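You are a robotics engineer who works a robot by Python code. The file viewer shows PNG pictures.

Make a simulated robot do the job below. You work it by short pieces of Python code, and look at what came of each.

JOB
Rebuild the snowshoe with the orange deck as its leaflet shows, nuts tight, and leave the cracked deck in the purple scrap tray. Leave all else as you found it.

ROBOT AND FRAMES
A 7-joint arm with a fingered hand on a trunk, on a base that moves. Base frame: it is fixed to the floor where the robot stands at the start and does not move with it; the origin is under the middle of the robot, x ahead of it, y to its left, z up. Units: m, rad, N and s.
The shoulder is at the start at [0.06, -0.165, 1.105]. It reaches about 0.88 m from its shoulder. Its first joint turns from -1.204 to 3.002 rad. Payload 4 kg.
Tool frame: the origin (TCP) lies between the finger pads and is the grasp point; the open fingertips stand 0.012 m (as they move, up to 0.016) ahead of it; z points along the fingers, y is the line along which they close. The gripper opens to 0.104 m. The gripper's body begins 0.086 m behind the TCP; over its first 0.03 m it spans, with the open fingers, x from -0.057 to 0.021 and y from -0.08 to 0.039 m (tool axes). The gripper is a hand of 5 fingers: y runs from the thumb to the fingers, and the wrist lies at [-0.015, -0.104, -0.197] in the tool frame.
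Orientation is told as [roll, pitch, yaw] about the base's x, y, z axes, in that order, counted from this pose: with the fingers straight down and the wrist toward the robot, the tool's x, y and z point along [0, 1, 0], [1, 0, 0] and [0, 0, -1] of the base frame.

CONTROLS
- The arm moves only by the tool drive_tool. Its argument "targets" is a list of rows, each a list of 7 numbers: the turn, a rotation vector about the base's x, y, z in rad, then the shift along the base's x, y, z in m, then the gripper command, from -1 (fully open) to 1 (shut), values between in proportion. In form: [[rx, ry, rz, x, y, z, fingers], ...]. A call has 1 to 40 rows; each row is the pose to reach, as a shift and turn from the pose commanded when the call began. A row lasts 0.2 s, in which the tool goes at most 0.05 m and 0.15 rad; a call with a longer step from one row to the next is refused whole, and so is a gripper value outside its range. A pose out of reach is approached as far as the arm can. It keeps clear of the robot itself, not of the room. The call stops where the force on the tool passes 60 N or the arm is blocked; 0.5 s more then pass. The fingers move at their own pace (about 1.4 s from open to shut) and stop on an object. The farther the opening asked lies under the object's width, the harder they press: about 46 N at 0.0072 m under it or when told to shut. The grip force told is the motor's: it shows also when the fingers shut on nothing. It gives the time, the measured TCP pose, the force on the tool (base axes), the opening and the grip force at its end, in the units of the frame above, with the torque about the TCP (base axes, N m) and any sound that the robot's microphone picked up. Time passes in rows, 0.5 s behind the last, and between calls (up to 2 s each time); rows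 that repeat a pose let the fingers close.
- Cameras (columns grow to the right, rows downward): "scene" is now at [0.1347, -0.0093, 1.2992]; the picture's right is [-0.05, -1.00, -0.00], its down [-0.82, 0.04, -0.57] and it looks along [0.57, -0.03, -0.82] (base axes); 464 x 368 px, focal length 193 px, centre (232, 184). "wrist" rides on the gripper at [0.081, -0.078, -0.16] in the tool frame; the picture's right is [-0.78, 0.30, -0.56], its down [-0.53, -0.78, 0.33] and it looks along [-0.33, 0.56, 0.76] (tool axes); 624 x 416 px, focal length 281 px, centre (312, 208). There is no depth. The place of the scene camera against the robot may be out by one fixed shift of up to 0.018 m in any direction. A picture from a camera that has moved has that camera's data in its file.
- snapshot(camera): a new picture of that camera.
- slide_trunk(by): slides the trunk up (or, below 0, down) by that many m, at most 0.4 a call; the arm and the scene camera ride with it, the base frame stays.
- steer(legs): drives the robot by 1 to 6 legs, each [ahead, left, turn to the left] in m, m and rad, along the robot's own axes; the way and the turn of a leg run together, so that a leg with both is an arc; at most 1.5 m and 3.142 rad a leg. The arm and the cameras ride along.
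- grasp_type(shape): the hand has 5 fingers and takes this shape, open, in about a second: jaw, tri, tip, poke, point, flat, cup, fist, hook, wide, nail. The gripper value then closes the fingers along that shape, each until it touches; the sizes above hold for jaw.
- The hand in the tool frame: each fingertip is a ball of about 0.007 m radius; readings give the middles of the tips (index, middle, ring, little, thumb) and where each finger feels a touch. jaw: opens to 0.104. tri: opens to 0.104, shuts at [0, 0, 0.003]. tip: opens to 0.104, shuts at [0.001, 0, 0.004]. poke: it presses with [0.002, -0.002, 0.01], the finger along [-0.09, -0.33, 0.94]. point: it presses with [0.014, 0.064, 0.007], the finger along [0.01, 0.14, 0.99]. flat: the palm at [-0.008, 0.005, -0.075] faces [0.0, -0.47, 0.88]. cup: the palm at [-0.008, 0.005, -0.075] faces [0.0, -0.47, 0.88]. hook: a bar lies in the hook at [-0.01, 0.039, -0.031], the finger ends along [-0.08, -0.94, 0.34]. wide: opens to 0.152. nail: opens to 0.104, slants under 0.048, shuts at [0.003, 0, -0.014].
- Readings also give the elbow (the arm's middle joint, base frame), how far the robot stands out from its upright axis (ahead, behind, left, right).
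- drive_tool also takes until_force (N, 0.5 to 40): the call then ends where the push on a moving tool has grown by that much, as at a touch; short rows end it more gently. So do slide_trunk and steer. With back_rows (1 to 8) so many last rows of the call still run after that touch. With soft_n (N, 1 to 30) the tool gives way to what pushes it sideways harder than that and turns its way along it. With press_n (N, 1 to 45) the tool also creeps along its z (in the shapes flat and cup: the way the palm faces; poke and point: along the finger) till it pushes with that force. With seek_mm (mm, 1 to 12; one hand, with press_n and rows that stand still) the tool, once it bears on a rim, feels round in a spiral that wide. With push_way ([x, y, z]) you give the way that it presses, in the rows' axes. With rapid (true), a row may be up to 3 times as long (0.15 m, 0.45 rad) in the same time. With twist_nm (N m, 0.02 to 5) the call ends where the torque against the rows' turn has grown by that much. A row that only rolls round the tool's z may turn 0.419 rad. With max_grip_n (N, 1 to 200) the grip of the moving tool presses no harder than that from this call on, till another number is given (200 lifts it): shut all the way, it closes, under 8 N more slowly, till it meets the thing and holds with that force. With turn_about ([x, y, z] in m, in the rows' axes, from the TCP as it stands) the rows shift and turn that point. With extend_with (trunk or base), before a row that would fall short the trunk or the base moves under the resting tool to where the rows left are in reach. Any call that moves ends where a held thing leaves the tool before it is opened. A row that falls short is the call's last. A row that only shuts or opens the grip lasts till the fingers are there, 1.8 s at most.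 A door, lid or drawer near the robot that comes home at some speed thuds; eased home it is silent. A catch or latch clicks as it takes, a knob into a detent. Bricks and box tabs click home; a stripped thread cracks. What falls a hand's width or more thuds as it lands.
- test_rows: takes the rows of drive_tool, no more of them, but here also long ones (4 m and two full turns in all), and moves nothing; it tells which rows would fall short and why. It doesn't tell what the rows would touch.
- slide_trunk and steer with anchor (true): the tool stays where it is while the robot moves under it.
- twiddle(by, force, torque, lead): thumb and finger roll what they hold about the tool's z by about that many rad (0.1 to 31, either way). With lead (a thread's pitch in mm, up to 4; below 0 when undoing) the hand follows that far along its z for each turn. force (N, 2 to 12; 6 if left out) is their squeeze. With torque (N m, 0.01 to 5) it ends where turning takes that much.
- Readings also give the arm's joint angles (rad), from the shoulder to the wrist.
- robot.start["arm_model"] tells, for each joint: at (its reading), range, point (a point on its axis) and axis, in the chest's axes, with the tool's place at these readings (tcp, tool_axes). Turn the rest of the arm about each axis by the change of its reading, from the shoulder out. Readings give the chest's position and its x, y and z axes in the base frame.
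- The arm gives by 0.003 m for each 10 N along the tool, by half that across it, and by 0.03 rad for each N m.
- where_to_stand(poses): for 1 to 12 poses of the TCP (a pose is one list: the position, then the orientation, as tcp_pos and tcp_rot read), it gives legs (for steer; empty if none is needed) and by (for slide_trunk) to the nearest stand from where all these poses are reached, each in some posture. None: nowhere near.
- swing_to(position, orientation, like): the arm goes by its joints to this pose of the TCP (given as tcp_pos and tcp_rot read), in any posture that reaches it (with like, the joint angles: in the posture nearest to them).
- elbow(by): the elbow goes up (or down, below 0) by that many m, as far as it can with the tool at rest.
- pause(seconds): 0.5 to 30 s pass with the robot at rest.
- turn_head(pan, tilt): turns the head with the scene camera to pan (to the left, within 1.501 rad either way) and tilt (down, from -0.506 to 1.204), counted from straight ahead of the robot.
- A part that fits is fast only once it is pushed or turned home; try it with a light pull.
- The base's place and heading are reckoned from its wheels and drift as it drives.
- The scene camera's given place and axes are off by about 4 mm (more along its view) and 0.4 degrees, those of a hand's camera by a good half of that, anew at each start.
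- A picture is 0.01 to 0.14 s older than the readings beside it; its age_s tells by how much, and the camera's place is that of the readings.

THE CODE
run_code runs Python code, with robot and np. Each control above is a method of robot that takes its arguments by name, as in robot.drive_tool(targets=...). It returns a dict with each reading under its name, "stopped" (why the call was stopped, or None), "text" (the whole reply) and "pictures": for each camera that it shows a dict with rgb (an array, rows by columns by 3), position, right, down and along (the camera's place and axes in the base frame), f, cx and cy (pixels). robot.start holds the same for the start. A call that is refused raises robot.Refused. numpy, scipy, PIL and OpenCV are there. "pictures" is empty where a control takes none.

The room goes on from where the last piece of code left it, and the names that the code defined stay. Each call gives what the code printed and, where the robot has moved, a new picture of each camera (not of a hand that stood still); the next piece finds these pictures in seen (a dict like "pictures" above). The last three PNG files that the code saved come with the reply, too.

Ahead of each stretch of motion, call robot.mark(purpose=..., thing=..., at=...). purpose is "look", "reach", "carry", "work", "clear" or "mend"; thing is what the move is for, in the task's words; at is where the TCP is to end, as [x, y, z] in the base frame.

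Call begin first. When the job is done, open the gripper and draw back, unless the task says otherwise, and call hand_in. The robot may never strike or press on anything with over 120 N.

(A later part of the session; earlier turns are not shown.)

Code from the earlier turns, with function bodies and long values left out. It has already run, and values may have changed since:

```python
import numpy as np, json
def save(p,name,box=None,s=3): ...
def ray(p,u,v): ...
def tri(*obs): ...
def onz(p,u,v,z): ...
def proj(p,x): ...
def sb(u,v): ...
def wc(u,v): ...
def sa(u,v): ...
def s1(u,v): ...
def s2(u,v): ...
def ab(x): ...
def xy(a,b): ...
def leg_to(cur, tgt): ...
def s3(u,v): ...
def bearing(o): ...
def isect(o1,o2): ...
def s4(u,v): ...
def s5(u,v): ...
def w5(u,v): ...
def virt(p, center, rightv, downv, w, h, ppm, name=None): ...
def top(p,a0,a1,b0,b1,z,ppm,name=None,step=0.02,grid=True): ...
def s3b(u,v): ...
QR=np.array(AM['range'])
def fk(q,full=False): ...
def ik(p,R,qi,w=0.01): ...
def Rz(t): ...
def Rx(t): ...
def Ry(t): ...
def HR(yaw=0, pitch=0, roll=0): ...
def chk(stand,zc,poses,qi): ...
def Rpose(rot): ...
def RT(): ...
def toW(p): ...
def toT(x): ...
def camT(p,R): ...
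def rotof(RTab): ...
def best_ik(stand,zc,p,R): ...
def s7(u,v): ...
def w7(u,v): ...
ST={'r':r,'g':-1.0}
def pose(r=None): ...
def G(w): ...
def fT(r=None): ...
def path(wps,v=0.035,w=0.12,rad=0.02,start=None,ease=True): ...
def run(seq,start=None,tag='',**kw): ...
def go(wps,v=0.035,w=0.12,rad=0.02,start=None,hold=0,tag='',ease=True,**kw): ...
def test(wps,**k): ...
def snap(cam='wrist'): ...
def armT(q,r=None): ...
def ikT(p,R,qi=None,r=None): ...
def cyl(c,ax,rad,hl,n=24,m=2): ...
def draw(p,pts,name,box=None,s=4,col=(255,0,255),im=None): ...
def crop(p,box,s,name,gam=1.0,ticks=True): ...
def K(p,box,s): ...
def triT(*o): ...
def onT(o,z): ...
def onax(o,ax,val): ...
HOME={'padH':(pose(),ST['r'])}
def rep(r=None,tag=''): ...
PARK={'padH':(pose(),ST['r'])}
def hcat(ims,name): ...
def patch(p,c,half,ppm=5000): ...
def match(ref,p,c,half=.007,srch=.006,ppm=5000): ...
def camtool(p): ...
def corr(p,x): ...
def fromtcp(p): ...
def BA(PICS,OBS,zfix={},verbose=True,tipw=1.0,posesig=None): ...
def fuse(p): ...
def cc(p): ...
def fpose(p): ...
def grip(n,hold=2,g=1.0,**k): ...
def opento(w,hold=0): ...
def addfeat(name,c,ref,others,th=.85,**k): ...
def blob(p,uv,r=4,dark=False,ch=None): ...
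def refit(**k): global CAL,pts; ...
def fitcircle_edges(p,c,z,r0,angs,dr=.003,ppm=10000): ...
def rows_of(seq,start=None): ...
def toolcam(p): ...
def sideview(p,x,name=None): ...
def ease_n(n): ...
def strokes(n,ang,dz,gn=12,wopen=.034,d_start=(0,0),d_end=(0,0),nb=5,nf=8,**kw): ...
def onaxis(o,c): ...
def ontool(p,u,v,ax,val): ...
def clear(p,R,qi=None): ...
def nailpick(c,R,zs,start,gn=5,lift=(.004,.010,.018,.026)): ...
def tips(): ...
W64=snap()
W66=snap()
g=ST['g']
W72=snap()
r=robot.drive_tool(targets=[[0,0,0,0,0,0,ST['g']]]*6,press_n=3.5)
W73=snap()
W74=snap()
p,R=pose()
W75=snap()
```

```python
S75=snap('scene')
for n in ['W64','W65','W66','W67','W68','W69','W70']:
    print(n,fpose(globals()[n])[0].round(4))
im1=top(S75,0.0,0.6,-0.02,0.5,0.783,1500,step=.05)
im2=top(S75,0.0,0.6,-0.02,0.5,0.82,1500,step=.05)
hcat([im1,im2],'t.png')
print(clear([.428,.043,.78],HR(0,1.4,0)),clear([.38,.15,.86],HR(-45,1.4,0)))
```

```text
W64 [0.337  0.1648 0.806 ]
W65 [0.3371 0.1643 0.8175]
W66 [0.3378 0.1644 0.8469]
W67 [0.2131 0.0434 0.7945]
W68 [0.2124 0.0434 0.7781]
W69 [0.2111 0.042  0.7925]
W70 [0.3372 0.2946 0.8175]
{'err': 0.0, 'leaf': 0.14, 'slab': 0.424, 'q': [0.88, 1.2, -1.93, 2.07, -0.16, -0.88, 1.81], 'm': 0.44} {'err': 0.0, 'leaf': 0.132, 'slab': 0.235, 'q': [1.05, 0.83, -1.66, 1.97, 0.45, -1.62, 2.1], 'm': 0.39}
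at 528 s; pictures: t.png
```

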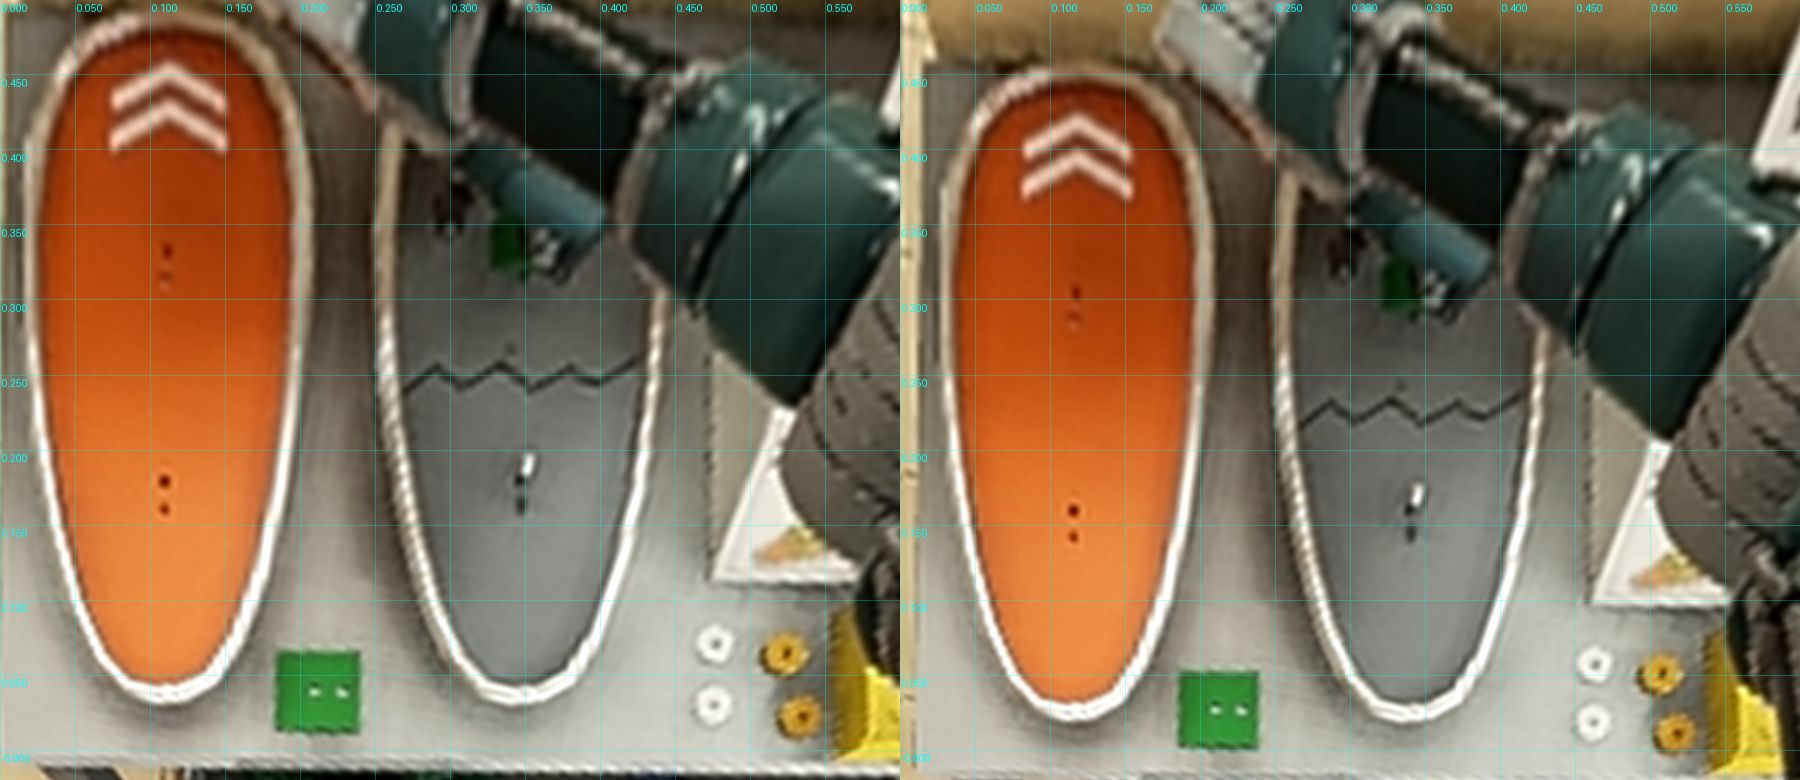

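```python
Rq=HR(0,1.4,3)
r=go([([.35,.27,.856],HR(-82,1.4,5),None),([.42,.07,.85],HR(-5,1.4,3),None),([.428,.042,.825],Rq,None),([.428,.042,.797],Rq,None)],v=.03,w=.11,rad=.015,hold=1)
W76=snap();print(fpose(W76)[0]);tips()
crop(W76,(150,100,450,400),3.2,'w.png',gam=.8)
top(W76,.36,.52,0,.12,.783,5000,'t.png')
```

```text
p [0.4285 0.0435 0.7957] ypr [0.2 1.5 3.1] F [-0.1  0.2  0.5] M [-0.   -0.02 -0.03] w 0.0464 gf 5.0 q [0.91, 1.25, -1.92, 2.12, -0.14, -0.83, 1.8] {'touch': [[-0.0034, 0.0284, -0.0062], None, None, None, [-0.0006, -0.0246, -0.0066]]}
[0.42802304 0.04318136 0.79537725]
   index [0.4286 0.0751 0.8094] thumb [0.4271 0.0141 0.8103] dist 0.061
at 533 s; pictures: scene, wrist, w.png, t.png
```

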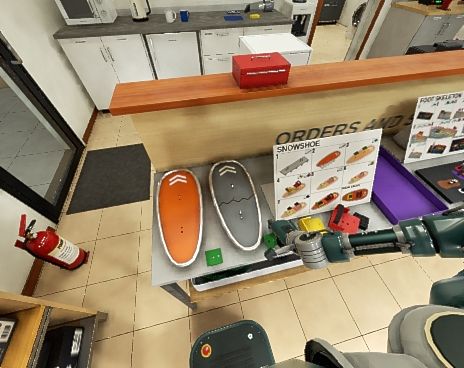

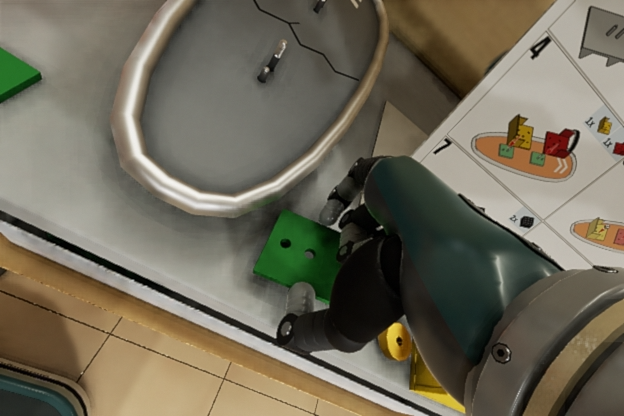

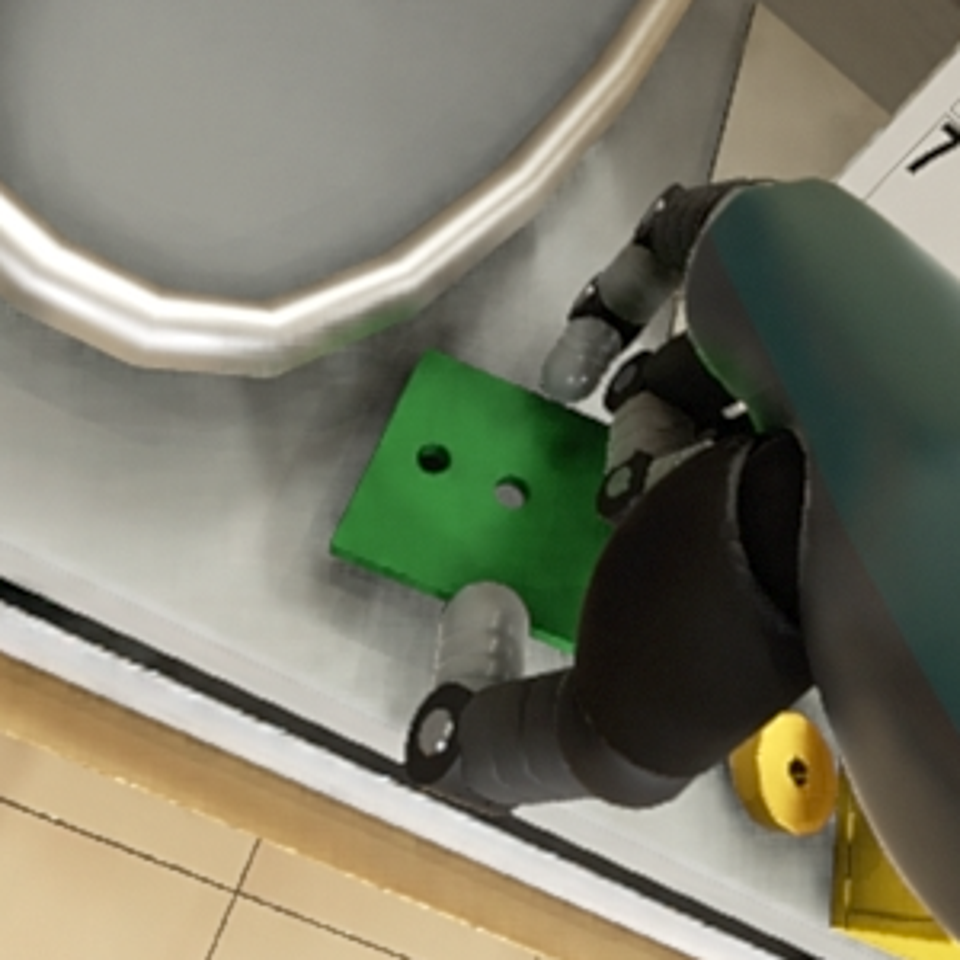

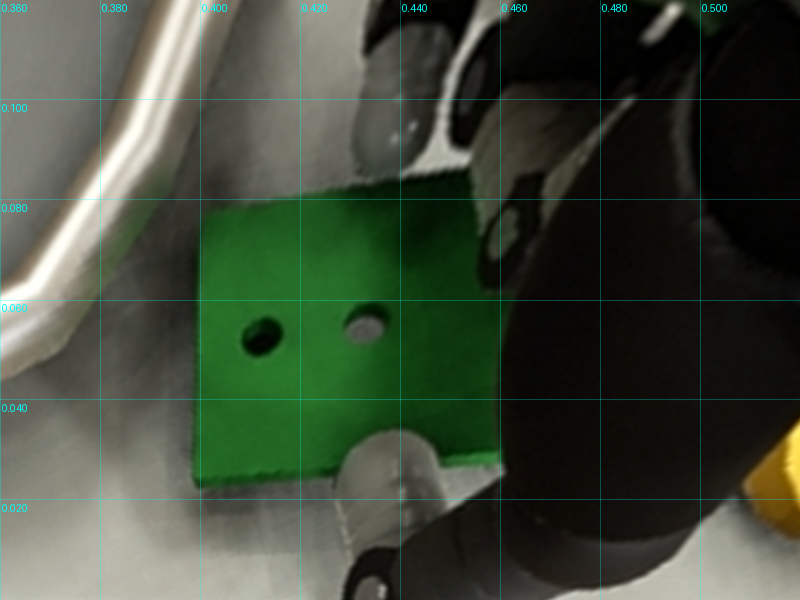

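```python
p,R=pose()
r=go([([p[0],p[1]-.001,.774],R,None)],v=.005,rad=.001,until_force=2.5)
W77=snap();print(fpose(W77)[0]);tips()
crop(W77,(150,100,450,400),3.2,'w.png',gam=.8)
```

```text
p [0.4291 0.0433 0.7783] ypr [0.1 1.5 3.1] F [-0.2  0.3  0. ] M [-0.01  0.01  0.  ] w 0.0461 gf 4.6 q [0.87, 1.22, -1.91, 2.07, -0.18, -0.82, 1.84] {'stopped': "stopped in row 6: the force on the tool changed by as much as was asked; the commanded pose now lies on the row's line, as far along as the tool got", 'touch': [[-0.0031, 0.0279, -0.0074], None, None, None, [-0.0017, -0.0239, -0.0071]]}
[0.42813886 0.04305762 0.77831536]
   index [0.4289 0.0737 0.7928] thumb [0.4277 0.0139 0.7929] dist 0.0598
at 535 s; pictures: scene, wrist, w.png
```

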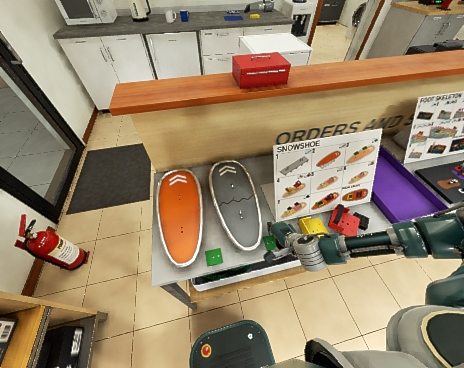

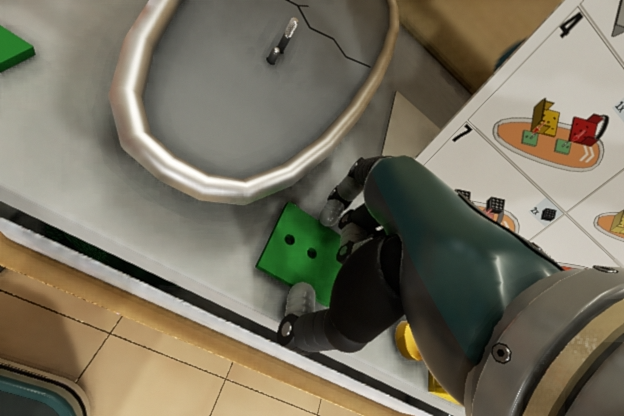

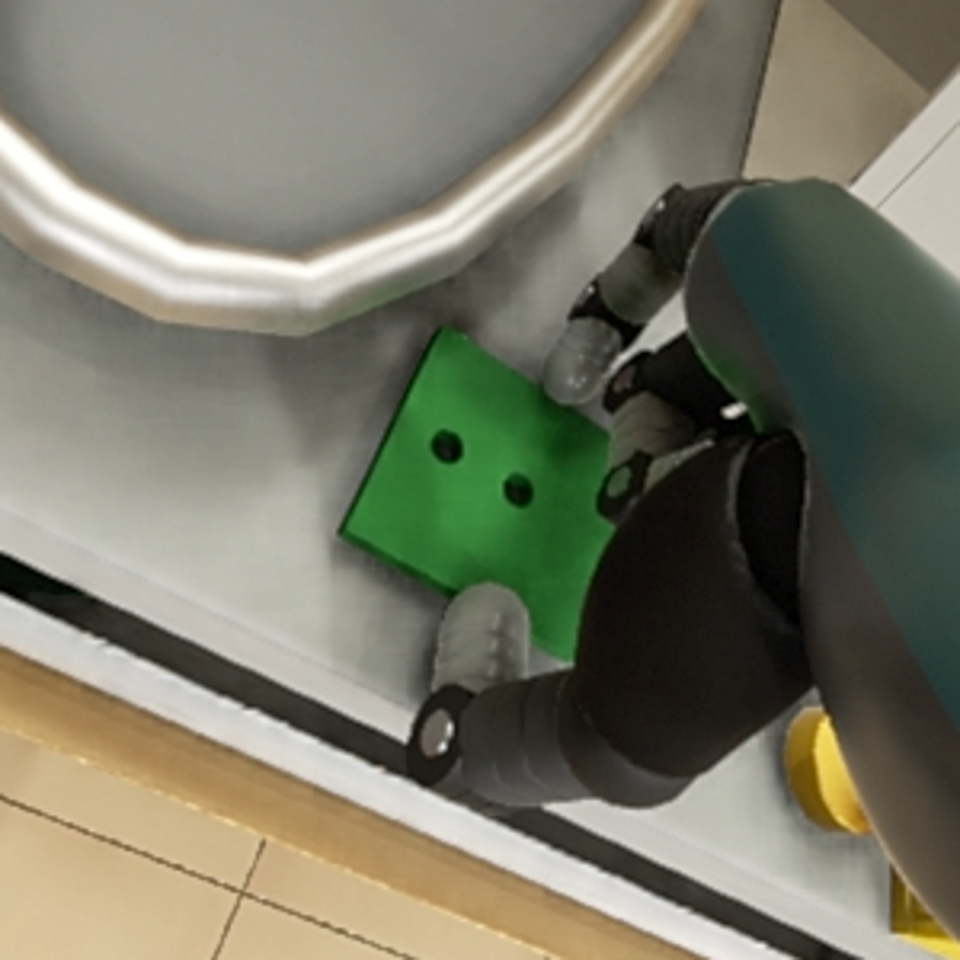

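```python
PARK['spT']=(pose(),ST['r'])
robot.mark(purpose='clear',thing='toe spacer',at=toW([.429,.043,.84]).tolist())
opento(.0485,2)
p,R=pose()
run([(p+[0,0,z],R,ST['g']) for z in (.004,.012,.028,.048,.062,.068)])
W78=snap();S78=snap('scene')
print(ST['r']['trunk travel left (down, up)'],ST['r']['stands out'])
for k in ['padH','bindH']: print(k,np.array(HOME[k][1]['fingertips']).round(4).tolist(),HOME[k][1]['width'])
ims=[top(cc(W),.22,.46,.0,.48,.819,2000,step=.02) for W in (W66,W75,W78)]
hcat(ims,'t.png')
```

```text
open p [0.4295 0.0433 0.7782] ypr [0.1 1.5 3.2] F [-0.1 -0.5 -0.1] M [-0.   -0.02 -0.02] w 0.0477 gf 0.1 q [0.87, 1.22, -1.91, 2.07, -0.18, -0.82, 1.84] {'mean force': [0.22, -0.06, 0.32]}
 p [0.429  0.0431 0.846 ] ypr [-0.2  1.5  3.2] F [ 0.1 -0.4 -0.5] M [ 0.01 -0.   -0.02] w 0.0492 gf 0.1 q [0.96, 1.35, -1.86, 2.26, 0.0, -0.86, 1.67] {}
[-0.77, 0.14] [0.436, 0.24, 0.24, 0.567]
padH [[0.0077, 0.0293, 0.0038], [-0.009, 0.0279, 0.0043], [-0.0246, -0.0068, -0.058], [-0.0354, -0.0084, -0.0636], [-0.0004, -0.0326, 0.003]] 0.0456
bindH [[0.0095, 0.0538, 0.0036], [-0.0087, 0.0535, 0.0041], [-0.0248, -0.0076, -0.0616], [-0.0367, -0.0082, -0.0684], [-0.0008, -0.0519, 0.0031]] 0.09
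at 538 s; pictures: scene, wrist, t.png
```

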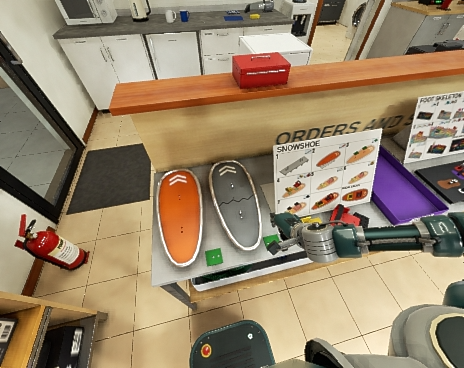

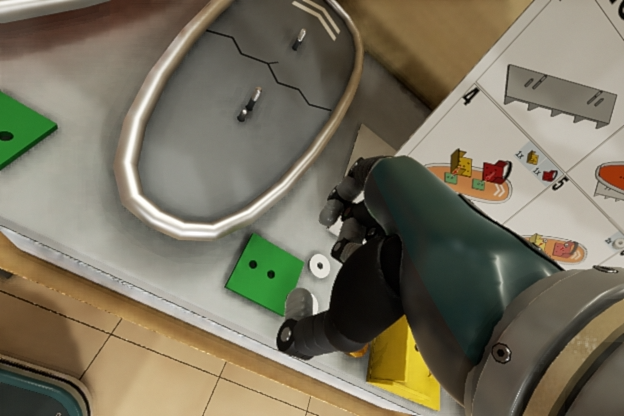

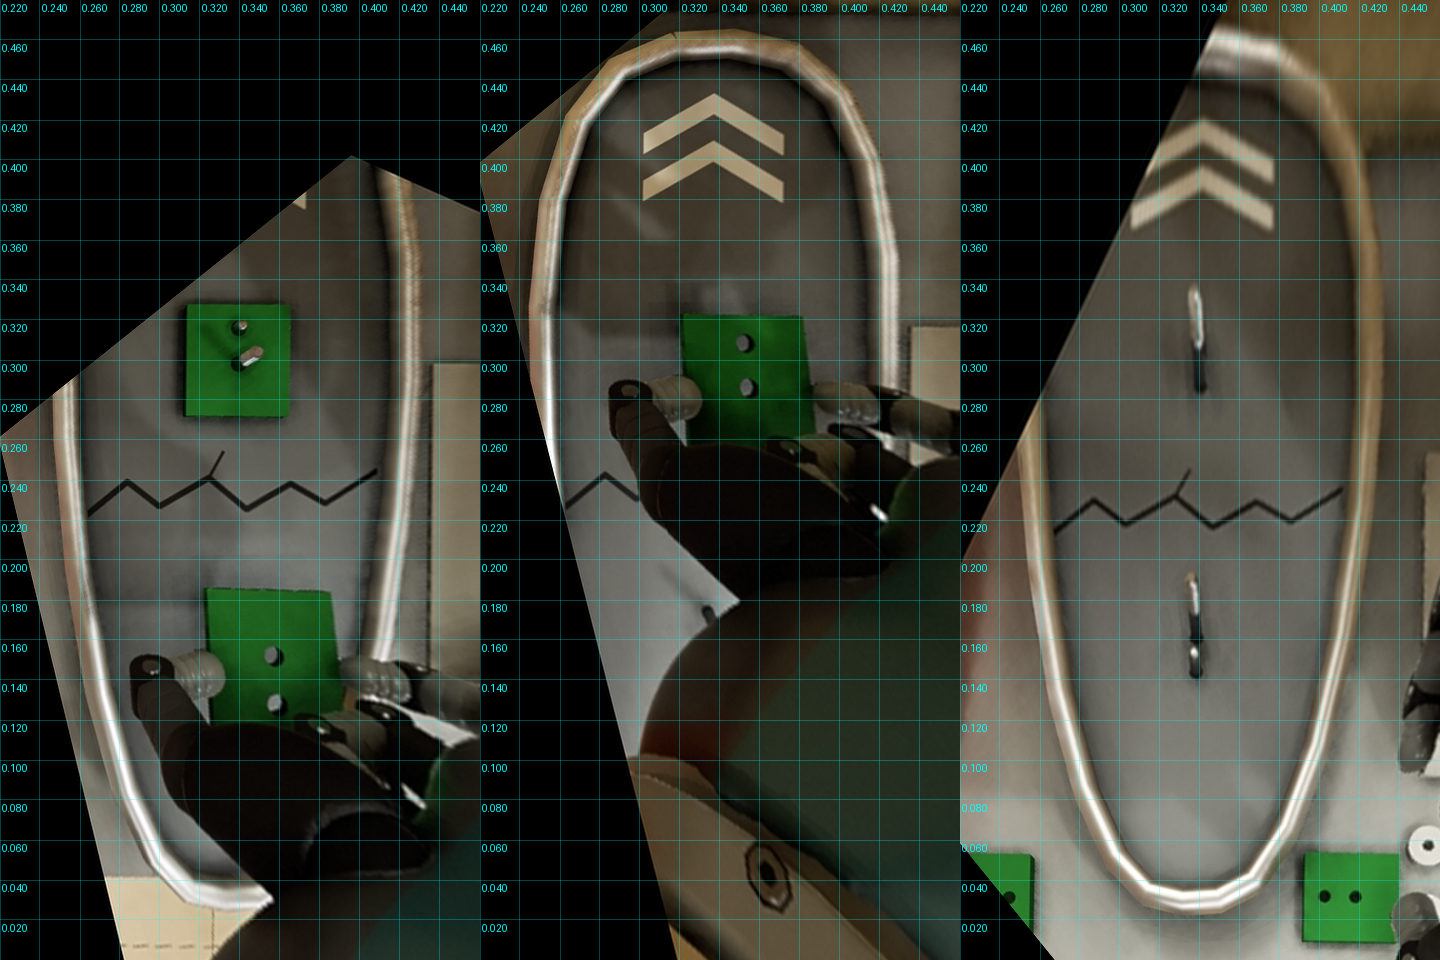

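```python
L_=[]
for n in range(8,79):
    W=globals().get('W%d'%n)
    if W is None or 'pose' not in W: continue
    c=cc(W);uv=proj(c,toW([.4235,.245,.819]));d=(toW([.4235,.245,.819])-c['position'])@c['along']
    if d>0 and 5<uv[0]<619 and 5<uv[1]<411: L_.append(n);print(n,toT(c['position']).round(3),uv.round(0))
```

```text
8 [0.413 0.052 1.058] [269. 407.]
13 [0.258 0.353 1.065] [328. 225.]
14 [0.262 0.358 1.006] [366. 207.]
15 [0.261 0.357 1.017] [358. 210.]
17 [0.333 0.039 1.078] [351. 325.]
18 [0.338 0.056 1.021] [378. 333.]
19 [0.334 0.056 1.   ] [397. 336.]
20 [0.334 0.056 1.003] [392. 334.]
21 [0.332 0.056 1.005] [387. 337.]
22 [0.394 0.266 1.011] [ 95. 263.]
23 [ 0.476 -0.075  0.955] [374.  49.]
24 [0.293 0.401 1.048] [316. 202.]
25 [0.298 0.403 1.   ] [338. 178.]
26 [0.225 0.299 0.999] [386. 290.]
27 [0.225 0.3   1.001] [385. 290.]
28 [0.225 0.302 1.001] [385. 291.]
29 [0.224 0.301 1.01 ] [378. 291.]
31 [0.365 0.058 1.057] [343. 361.]
32 [0.383 0.069 1.007] [369. 393.]
33 [0.296 0.068 0.997] [401. 291.]
34 [0.297 0.065 0.977] [417. 285.]
35 [0.297 0.064 0.978] [416. 285.]
36 [0.298 0.064 1.003] [394. 287.]
37 [ 0.393 -0.043  0.938] [359.  27.]
38 [ 0.393 -0.043  0.938] [359.  27.]
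39 [0.261 0.374 1.003] [360. 210.]
40 [0.262 0.381 0.978] [382. 208.]
41 [0.262 0.377 1.002] [361. 215.]
50 [0.257 0.393 1.04 ] [370. 234.]
51 [0.261 0.393 1.016] [384. 231.]
52 [0.261 0.393 1.044] [367. 238.]
55 [0.254 0.076 1.038] [364. 235.]
56 [0.257 0.09  0.996] [390. 236.]
57 [0.258 0.09  0.985] [399. 232.]
58 [0.256 0.09  0.995] [392. 235.]
59 [0.259 0.25  1.002] [252. 130.]
60 [0.244 0.246 0.971] [258. 110.]
61 [0.255 0.246 0.968] [261. 108.]
62 [0.254 0.246 0.967] [263. 106.]
63 [0.253 0.246 0.969] [265. 103.]
64 [0.255 0.245 0.967] [265. 103.]
65 [0.255 0.245 0.978] [258. 112.]
66 [0.255 0.245 1.008] [243. 133.]
67 [ 0.132 -0.038  0.955] [491. 195.]
68 [ 0.131 -0.038  0.939] [505. 190.]
69 [ 0.13  -0.04   0.953] [493. 195.]
70 [0.255 0.36  0.985] [381. 202.]
71 [0.259 0.364 0.979] [386. 203.]
72 [0.257 0.364 0.976] [389. 201.]
73 [0.257 0.365 0.975] [390. 201.]
74 [0.257 0.365 0.975] [390. 201.]
75 [0.255 0.364 1.012] [363. 214.]
76 [ 0.356 -0.04   0.96 ] [372.  82.]
77 [ 0.356 -0.04   0.943] [383.  70.]
78 [ 0.357 -0.041  1.011] [342. 112.]
at 538 s; pictures: none, as the robot has not moved
```

```python
ims=[top(cc(globals()['W%d'%n]),.405,.445,.2,.29,.819,8000,step=.005) for n in (8,32,22,64,26)]
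hcat(ims,'t.png')
```

```text
at 538 s; pictures: t.png
```

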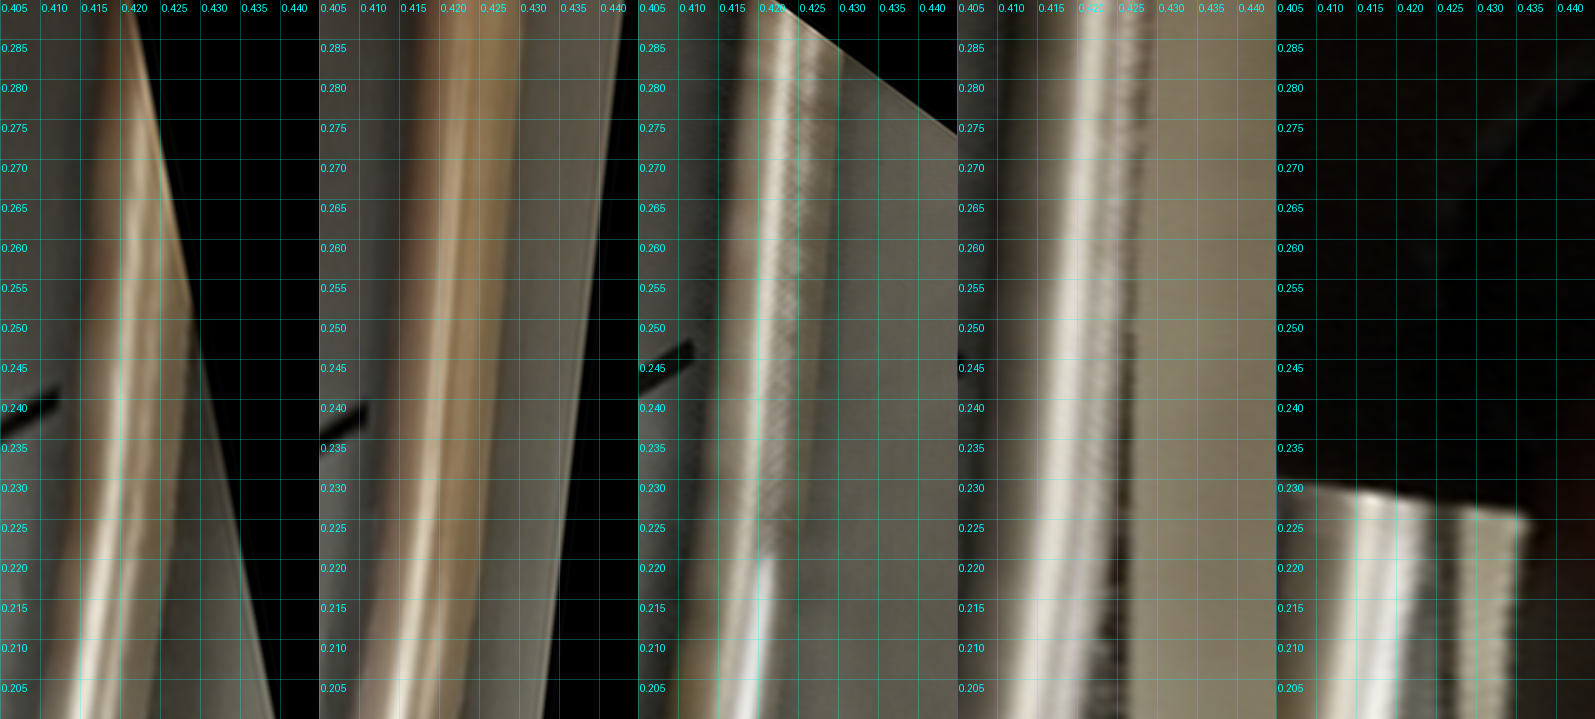

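```python
for nm,p_,R_ in [('old',[.254,.247,.816],HR(94,-18,0)),('oldhi',[.254,.247,.87],HR(94,-18,0)),('old25',[.254,.247,.816],HR(94,-25,0)),('orange',[.028,.25,.808],HR(94,-18,0)),('orangehi',[.028,.25,.86],HR(94,-18,0)),('carry',[.254,.10,1.0],HR(94,-18,0)),('carry2',[.35,.10,1.0],HR(94,-18,0))]:
    print(nm,clear(p_,R_))
print(QR.round(2).tolist())
for n in range(8,79):
    W=globals().get('W%d'%n)
    if W is None or 'pose' not in W: continue
    c=cc(W);X=toW([.254,.245,.816]);uv=proj(c,X);d=(X-c['position'])@c['along']
    if d>0 and 5<uv[0]<619 and 5<uv[1]<411: print(n,toT(c['position']).round(3),uv.round(0),end=' | ')
```

```text
old {'err': 0.0, 'leaf': 0.107, 'slab': 0.124, 'q': [1.01, 0.4, -1.31, 1.09, 1.4, -1.18, -1.05], 'm': 0.8}
oldhi {'err': 0.0, 'leaf': 0.115, 'slab': 0.082, 'q': [1.09, 0.45, -1.31, 1.21, 1.43, -1.26, -0.96], 'm': 0.75}
old25 {'err': 0.0, 'leaf': 0.123, 'slab': 0.118, 'q': [1.06, 0.36, -1.4, 1.08, 1.33, -1.21, -0.95], 'm': 0.76}
orange {'err': 0.0002, 'leaf': 0.294, 'slab': 0.13, 'q': [1.06, -0.32, -1.1, 0.32, 1.13, -1.13, -1.11], 'm': 0.08}
orangehi {'err': 0.0001, 'leaf': 0.261, 'slab': 0.085, 'q': [1.1, -0.19, -1.22, 0.63, 1.22, -1.23, -0.92], 'm': 0.21}
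carry {'err': 0.0, 'leaf': 0.229, 'slab': 0.208, 'q': [1.3, 0.77, -1.43, 1.99, 1.52, -1.31, -0.45], 'm': 0.52}
carry2 {'err': 0.0, 'leaf': 0.163, 'slab': 0.205, 'q': [1.27, 1.03, -1.38, 2.01, 1.61, -1.31, -0.69], 'm': 0.5}
[[-1.15, 2.97], [-0.4, 2.57], [-2.57, 2.57], [0.03, 2.51], [-2.86, 2.86], [-2.01, 2.01], [-3.0, 3.0]]
8 [0.413 0.052 1.058] [320. 244.] | 9 [0.412 0.07  0.981] [363. 226.] | 10 [0.414 0.069 0.982] [362. 224.] | 11 [0.413 0.069 0.993] [355. 226.] | 13 [0.258 0.353 1.065] [268. 399.] | 17 [0.333 0.039 1.078] [299. 188.] | 18 [0.338 0.056 1.021] [313. 168.] | 19 [0.334 0.056 1.   ] [327. 160.] | 20 [0.334 0.056 1.003] [324. 160.] | 21 [0.332 0.056 1.005] [323. 163.] | 24 [0.293 0.401 1.048] [312. 383.] | 25 [0.298 0.403 1.   ] [355. 384.] | 26 [0.225 0.299 0.999] [196. 408.] | 27 [0.225 0.3   1.001] [195. 408.] | 28 [0.225 0.302 1.001] [197. 410.] | 29 [0.224 0.301 1.01 ] [193. 404.] | 31 [0.365 0.058 1.057] [316. 198.] | 32 [0.383 0.069 1.007] [354. 196.] | 33 [0.296 0.068 0.997] [292. 140.] | 34 [0.297 0.065 0.977] [303. 126.] | 35 [0.297 0.064 0.978] [302. 126.] | 36 [0.298 0.064 1.003] [287. 140.] | 44 [0.417 0.026 1.038] [347. 251.] | 45 [0.414 0.031 1.011] [361. 249.] | 46 [0.415 0.031 0.991] [381. 244.] | 47 [0.415 0.032 1.02 ] [359. 248.] | 55 [0.254 0.076 1.038] [232. 146.] | 56 [0.257 0.09  0.996] [240. 129.] | 57 [0.258 0.09  0.985] [246. 120.] | 58 [0.256 0.09  0.995] [242. 129.] | 59 [0.259 0.25  1.002] [110. 344.] | 60 [0.244 0.246 0.971] [106. 334.] | 61 [0.255 0.246 0.968] [ 97. 348.] | 62 [0.254 0.246 0.967] [ 99. 345.] | 63 [0.253 0.246 0.969] [106. 336.] | 64 [0.255 0.245 0.967] [102. 341.] | 65 [0.255 0.245 0.978] [101. 341.] | 66 [0.255 0.245 1.008] [100. 342.] | 67 [ 0.132 -0.038  0.955] [401. 112.] | 68 [ 0.131 -0.038  0.939] [414.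 102.] | 69 [ 0.13  -0.04   0.953] [403. 111.] | 78 [ 0.357 -0.041  1.011] [209.  11.] |
at 538 s; pictures: none, as the robot has not moved
```

```python
ims=[top(cc(globals()['W%d'%n]),.235,.275,.2,.29,.8155,8000,step=.005) for n in (64,66,57,46,34)]
hcat(ims,'t.png')
```

```text
at 538 s; pictures: t.png
```

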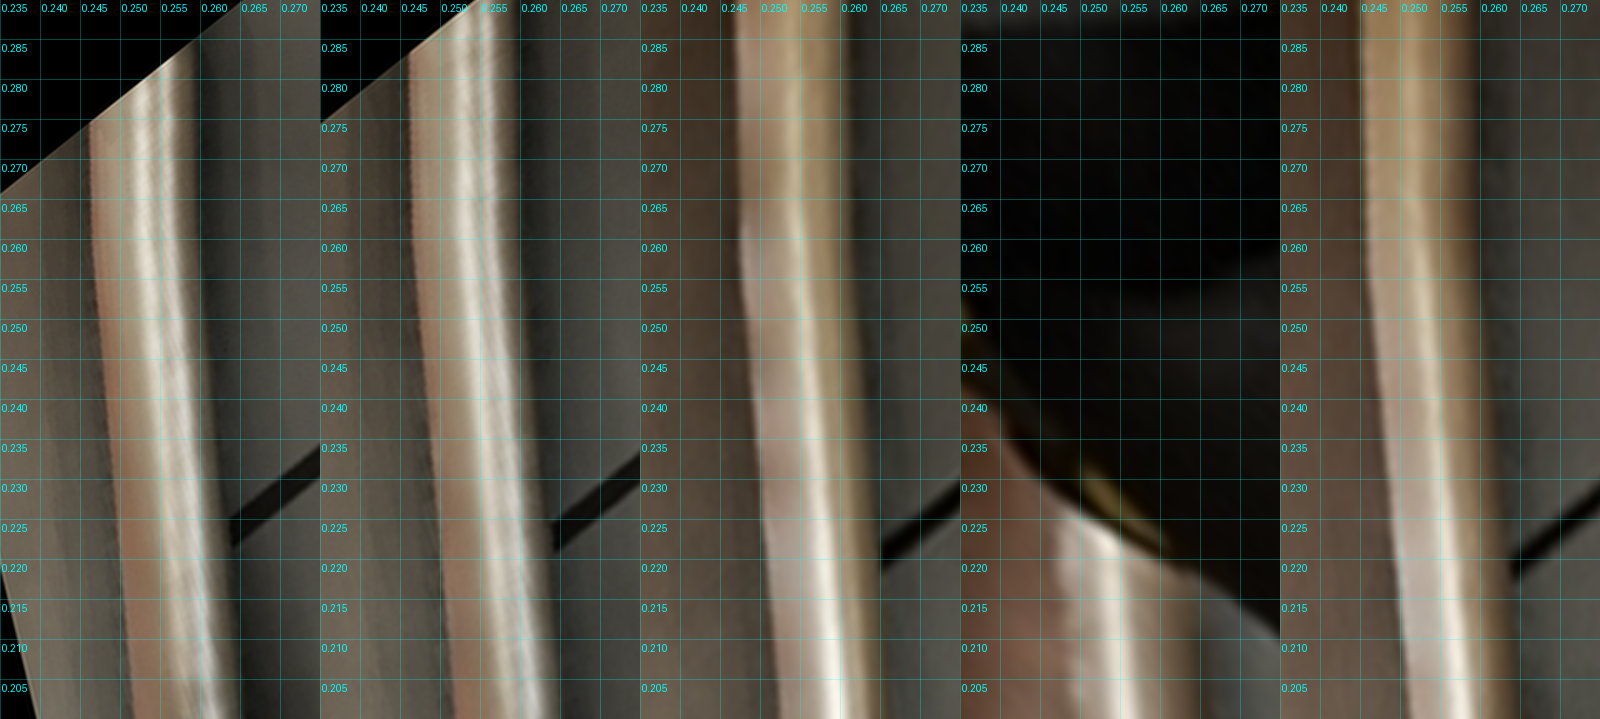

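```python
Rd=HR(94.7,-25,0)
tube=np.array([.2547,.247,.8157]);tgt=tube-Rd@np.array([0,0,.0015])
robot.mark(purpose='reach',thing='cracked deck',at=toW(tgt).tolist())
wps=[([.40,.07,.868],HR(12,-2,2),G(.09)),([.27,.225,.872],HR(85,-22,0),G(.04)),(tgt+[0,0,.04],Rd,G(.036)),(tgt+[0,0,.022],Rd,G(.036))]
test(wps,v=.035,w=.12)
r=robot.grasp_type(shape='tri');ST['r']=r;ST['g']=-1
r=go(wps,v=.035,w=.12,rad=.015,hold=1)
W79=snap();print(fpose(W79)[0],tgt);tips();print(ST['r']['fingertips'])
crop(W79,(0,0,624,416),2,'w.png',gam=.8)
```

```text
every row is in reach
fingertips at the last pose, as now bent (base frame): [[0.581, -0.081, 0.838], [0.596, -0.067, 0.884], [0.591, -0.052, 0.892], [0.588, -0.041, 0.899], [0.637, -0.068, 0.865]]
 p [0.2542 0.246  0.8389] ypr [ 94.6 -25.2   0.1] F [ 0.5 -0.3  0.4] M [ 0.    0.03 -0.02] w 0.0355 gf 0.1 q [1.39, 0.35, -1.96, 1.15, 1.78, -0.95, -0.91] {}
[0.25431053 0.24641414 0.83865875] [0.2540682  0.24694806 0.81705946]
   index [0.2341 0.2354 0.8248] thumb [0.2784 0.2478 0.8471] dist 0.0503
[[0.009, 0.0249, 0.0039], [-0.0088, 0.0251, 0.0046], [-0.025, -0.0067, -0.0547], [-0.0358, -0.0086, -0.0623], [0.0001, -0.0254, 0.0029]]
at 542 s; pictures: scene, wrist, w.png
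```

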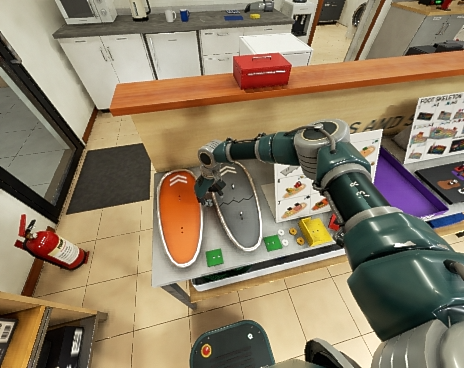

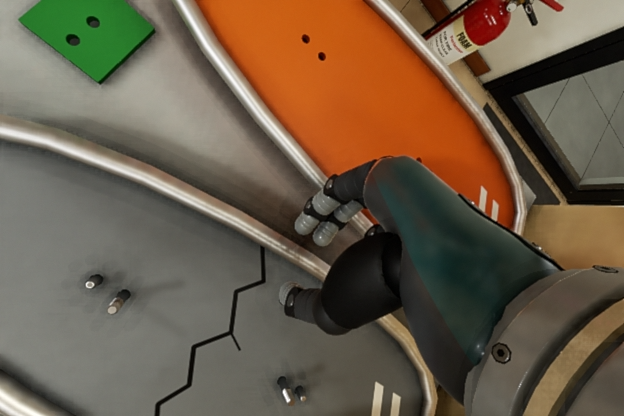

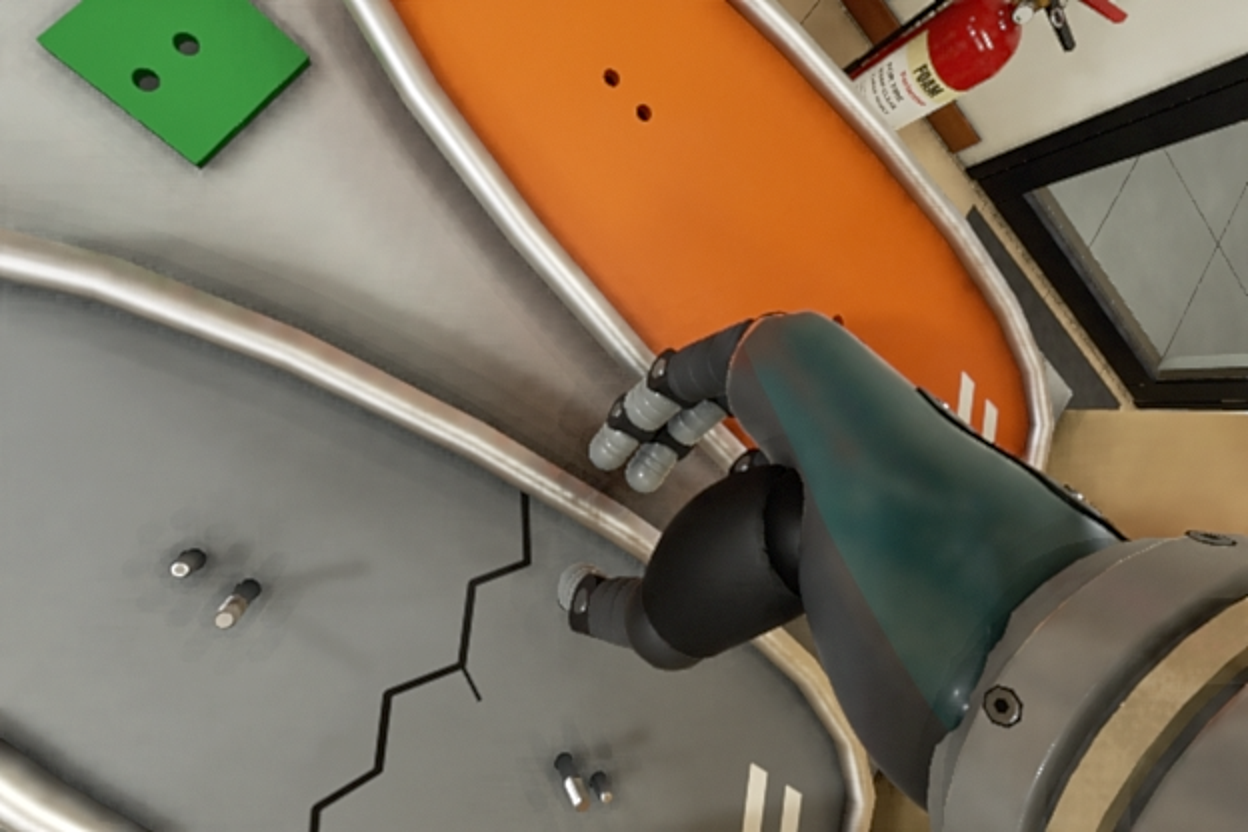

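```python
p,R=fpose(W79)
for nm,uv in dict(tip=(303,225),dip=(311,211),pip=(334,187),prox=(365,178)).items():
    x=ontool(W79,*uv,0,.009);print(nm,x,(tgt+Rd@x).round(4))
top(cc(W79),.17,.29,.19,.31,.8157,6000,'t.png',step=.01)
print(triT((cc(W79),113,308.5),(cc(W64),*proj(cc(W64),toW([.3371,.1692,.837])))))
```

```text
tip [0.009  0.0263 0.0063] [0.2337 0.2362 0.8002]
dip [0.009  0.0378 0.0017] [0.2214 0.2352 0.7995]
pip [ 0.009   0.0503 -0.0217] [0.2002 0.2335 0.8155]
prox [ 0.009   0.0392 -0.0568] [0.1955 0.2331 0.852 ]
(array([0.3384, 0.1678, 0.8346]), [0.0002, 0.0002])
at 542 s; pictures: t.png
```

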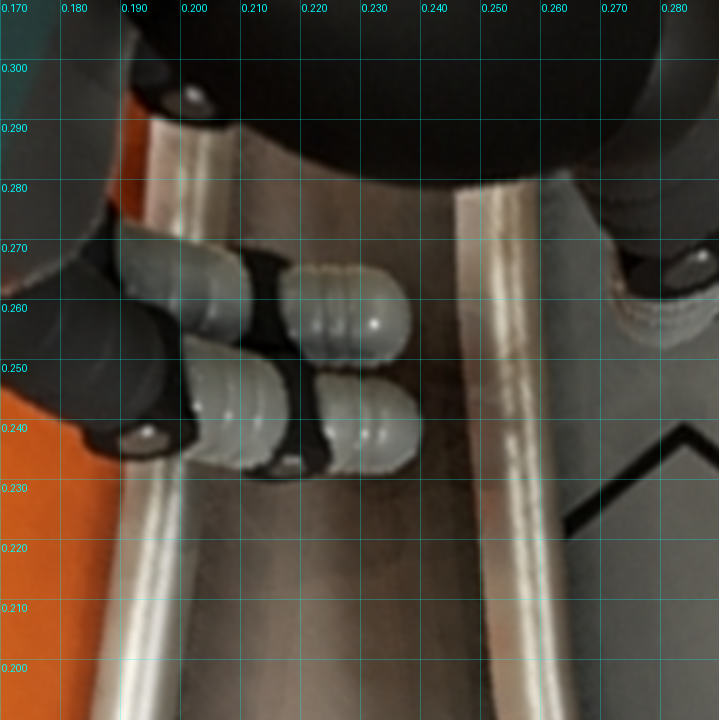

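```python
for nm,uv,x0 in [('dip',(308.5,206),.016),('pip',(329.5,184),.0175),('pip_mid',(334,187),.009)]:
    x=ontool(W79,*uv,0,x0);print(nm,x,(tgt+Rd@x).round(4))
c=cc(W79)
for z in (.808,): 
    print(onT((c,338,186),z))
ims=[top(cc(globals()['W%d'%n]),.175,.215,.2,.29,.8078,8000,step=.005) for n in (79,55,56,67)]
hcat(ims,'t.png')
crop(W79,(270,140,410,270),7,'w.png',gam=.7)
```

```text
dip [ 0.016   0.0341 -0.0069] [0.2217 0.2282 0.8089]
pip [ 0.0175  0.0419 -0.0306] [0.2048 0.2253 0.8271]
pip_mid [ 0.009   0.0503 -0.0217] [0.2002 0.2335 0.8155]
[0.1876 0.2462 0.808 ]
at 542 s; pictures: t.png, w.png
```

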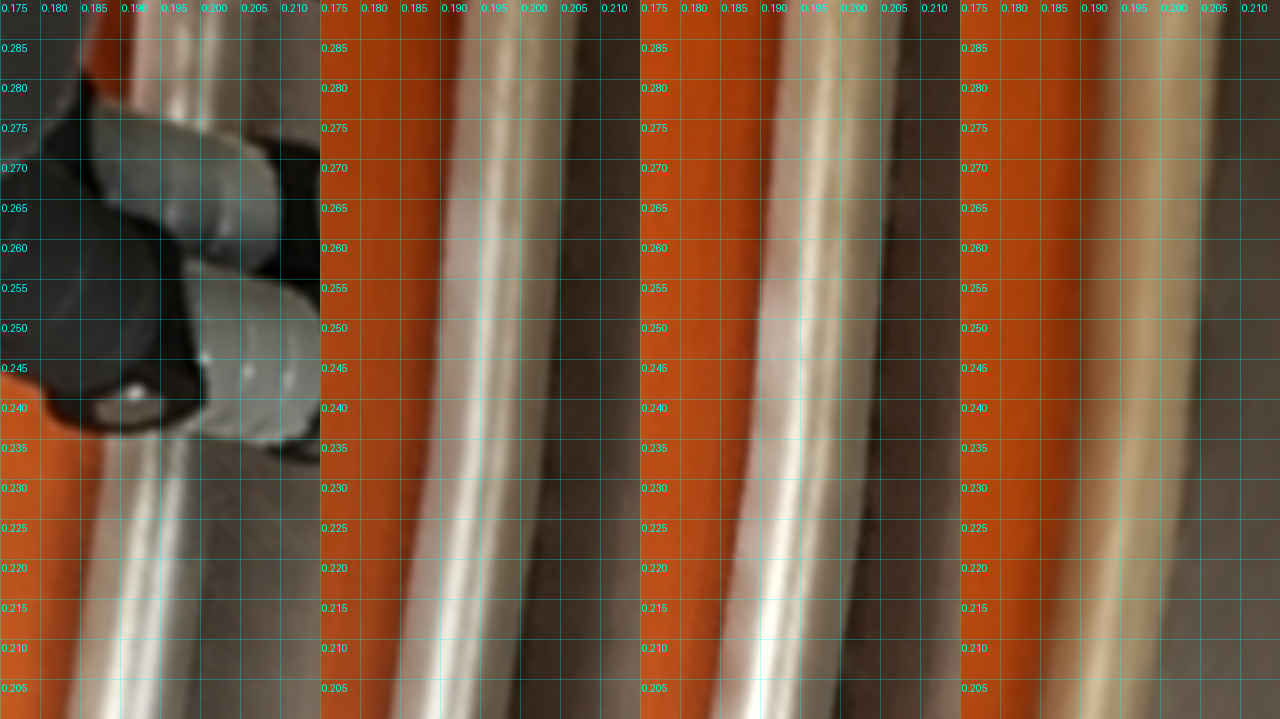

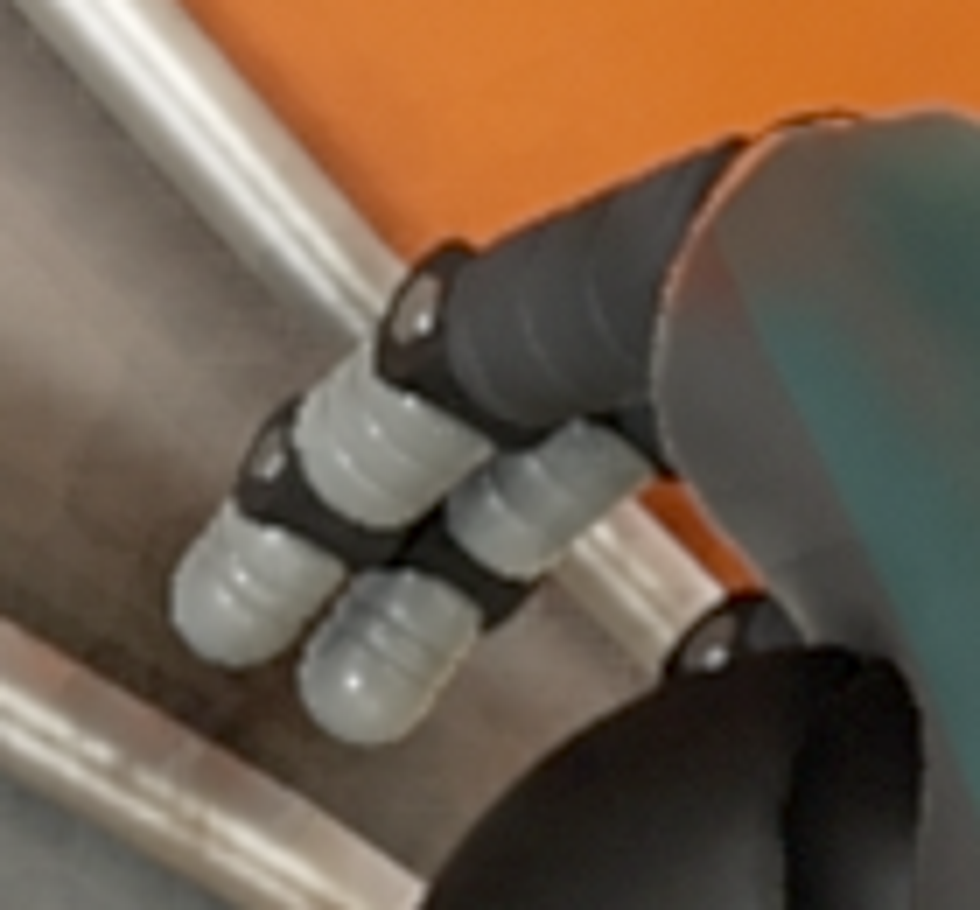

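```python
Rd=HR(94.7,-23,0)
tgt=tube-Rd@np.array([0,0,.001])
st=fpose(W79)
r=go([(tgt+[0,0,.012],Rd,G(.028)),(tgt,Rd,G(.028))],v=.005,w=.02,rad=.001,start=st,until_force=4,hold=1)
W80=snap();print(fpose(W80)[0],tgt);tips()
crop(W80,(220,120,420,340),4.5,'w.png',gam=.8)
```

```text
p [0.2548 0.2467 0.8154] ypr [ 95.1 -23.    0.1] F [0.2 0.5 0.6] M [-0.01 -0.01  0.01] w 0.028 gf 0.0 q [1.33, 0.35, -1.93, 1.1, 1.79, -0.93, -0.98] {}
[0.2547555  0.24676988 0.81585856] [0.25431058 0.24696798 0.8166205 ]
   index [0.2384 0.2366 0.8045] thumb [0.2764 0.2489 0.8219] dist 0.0426
at 544 s; pictures: scene, wrist, w.png
```

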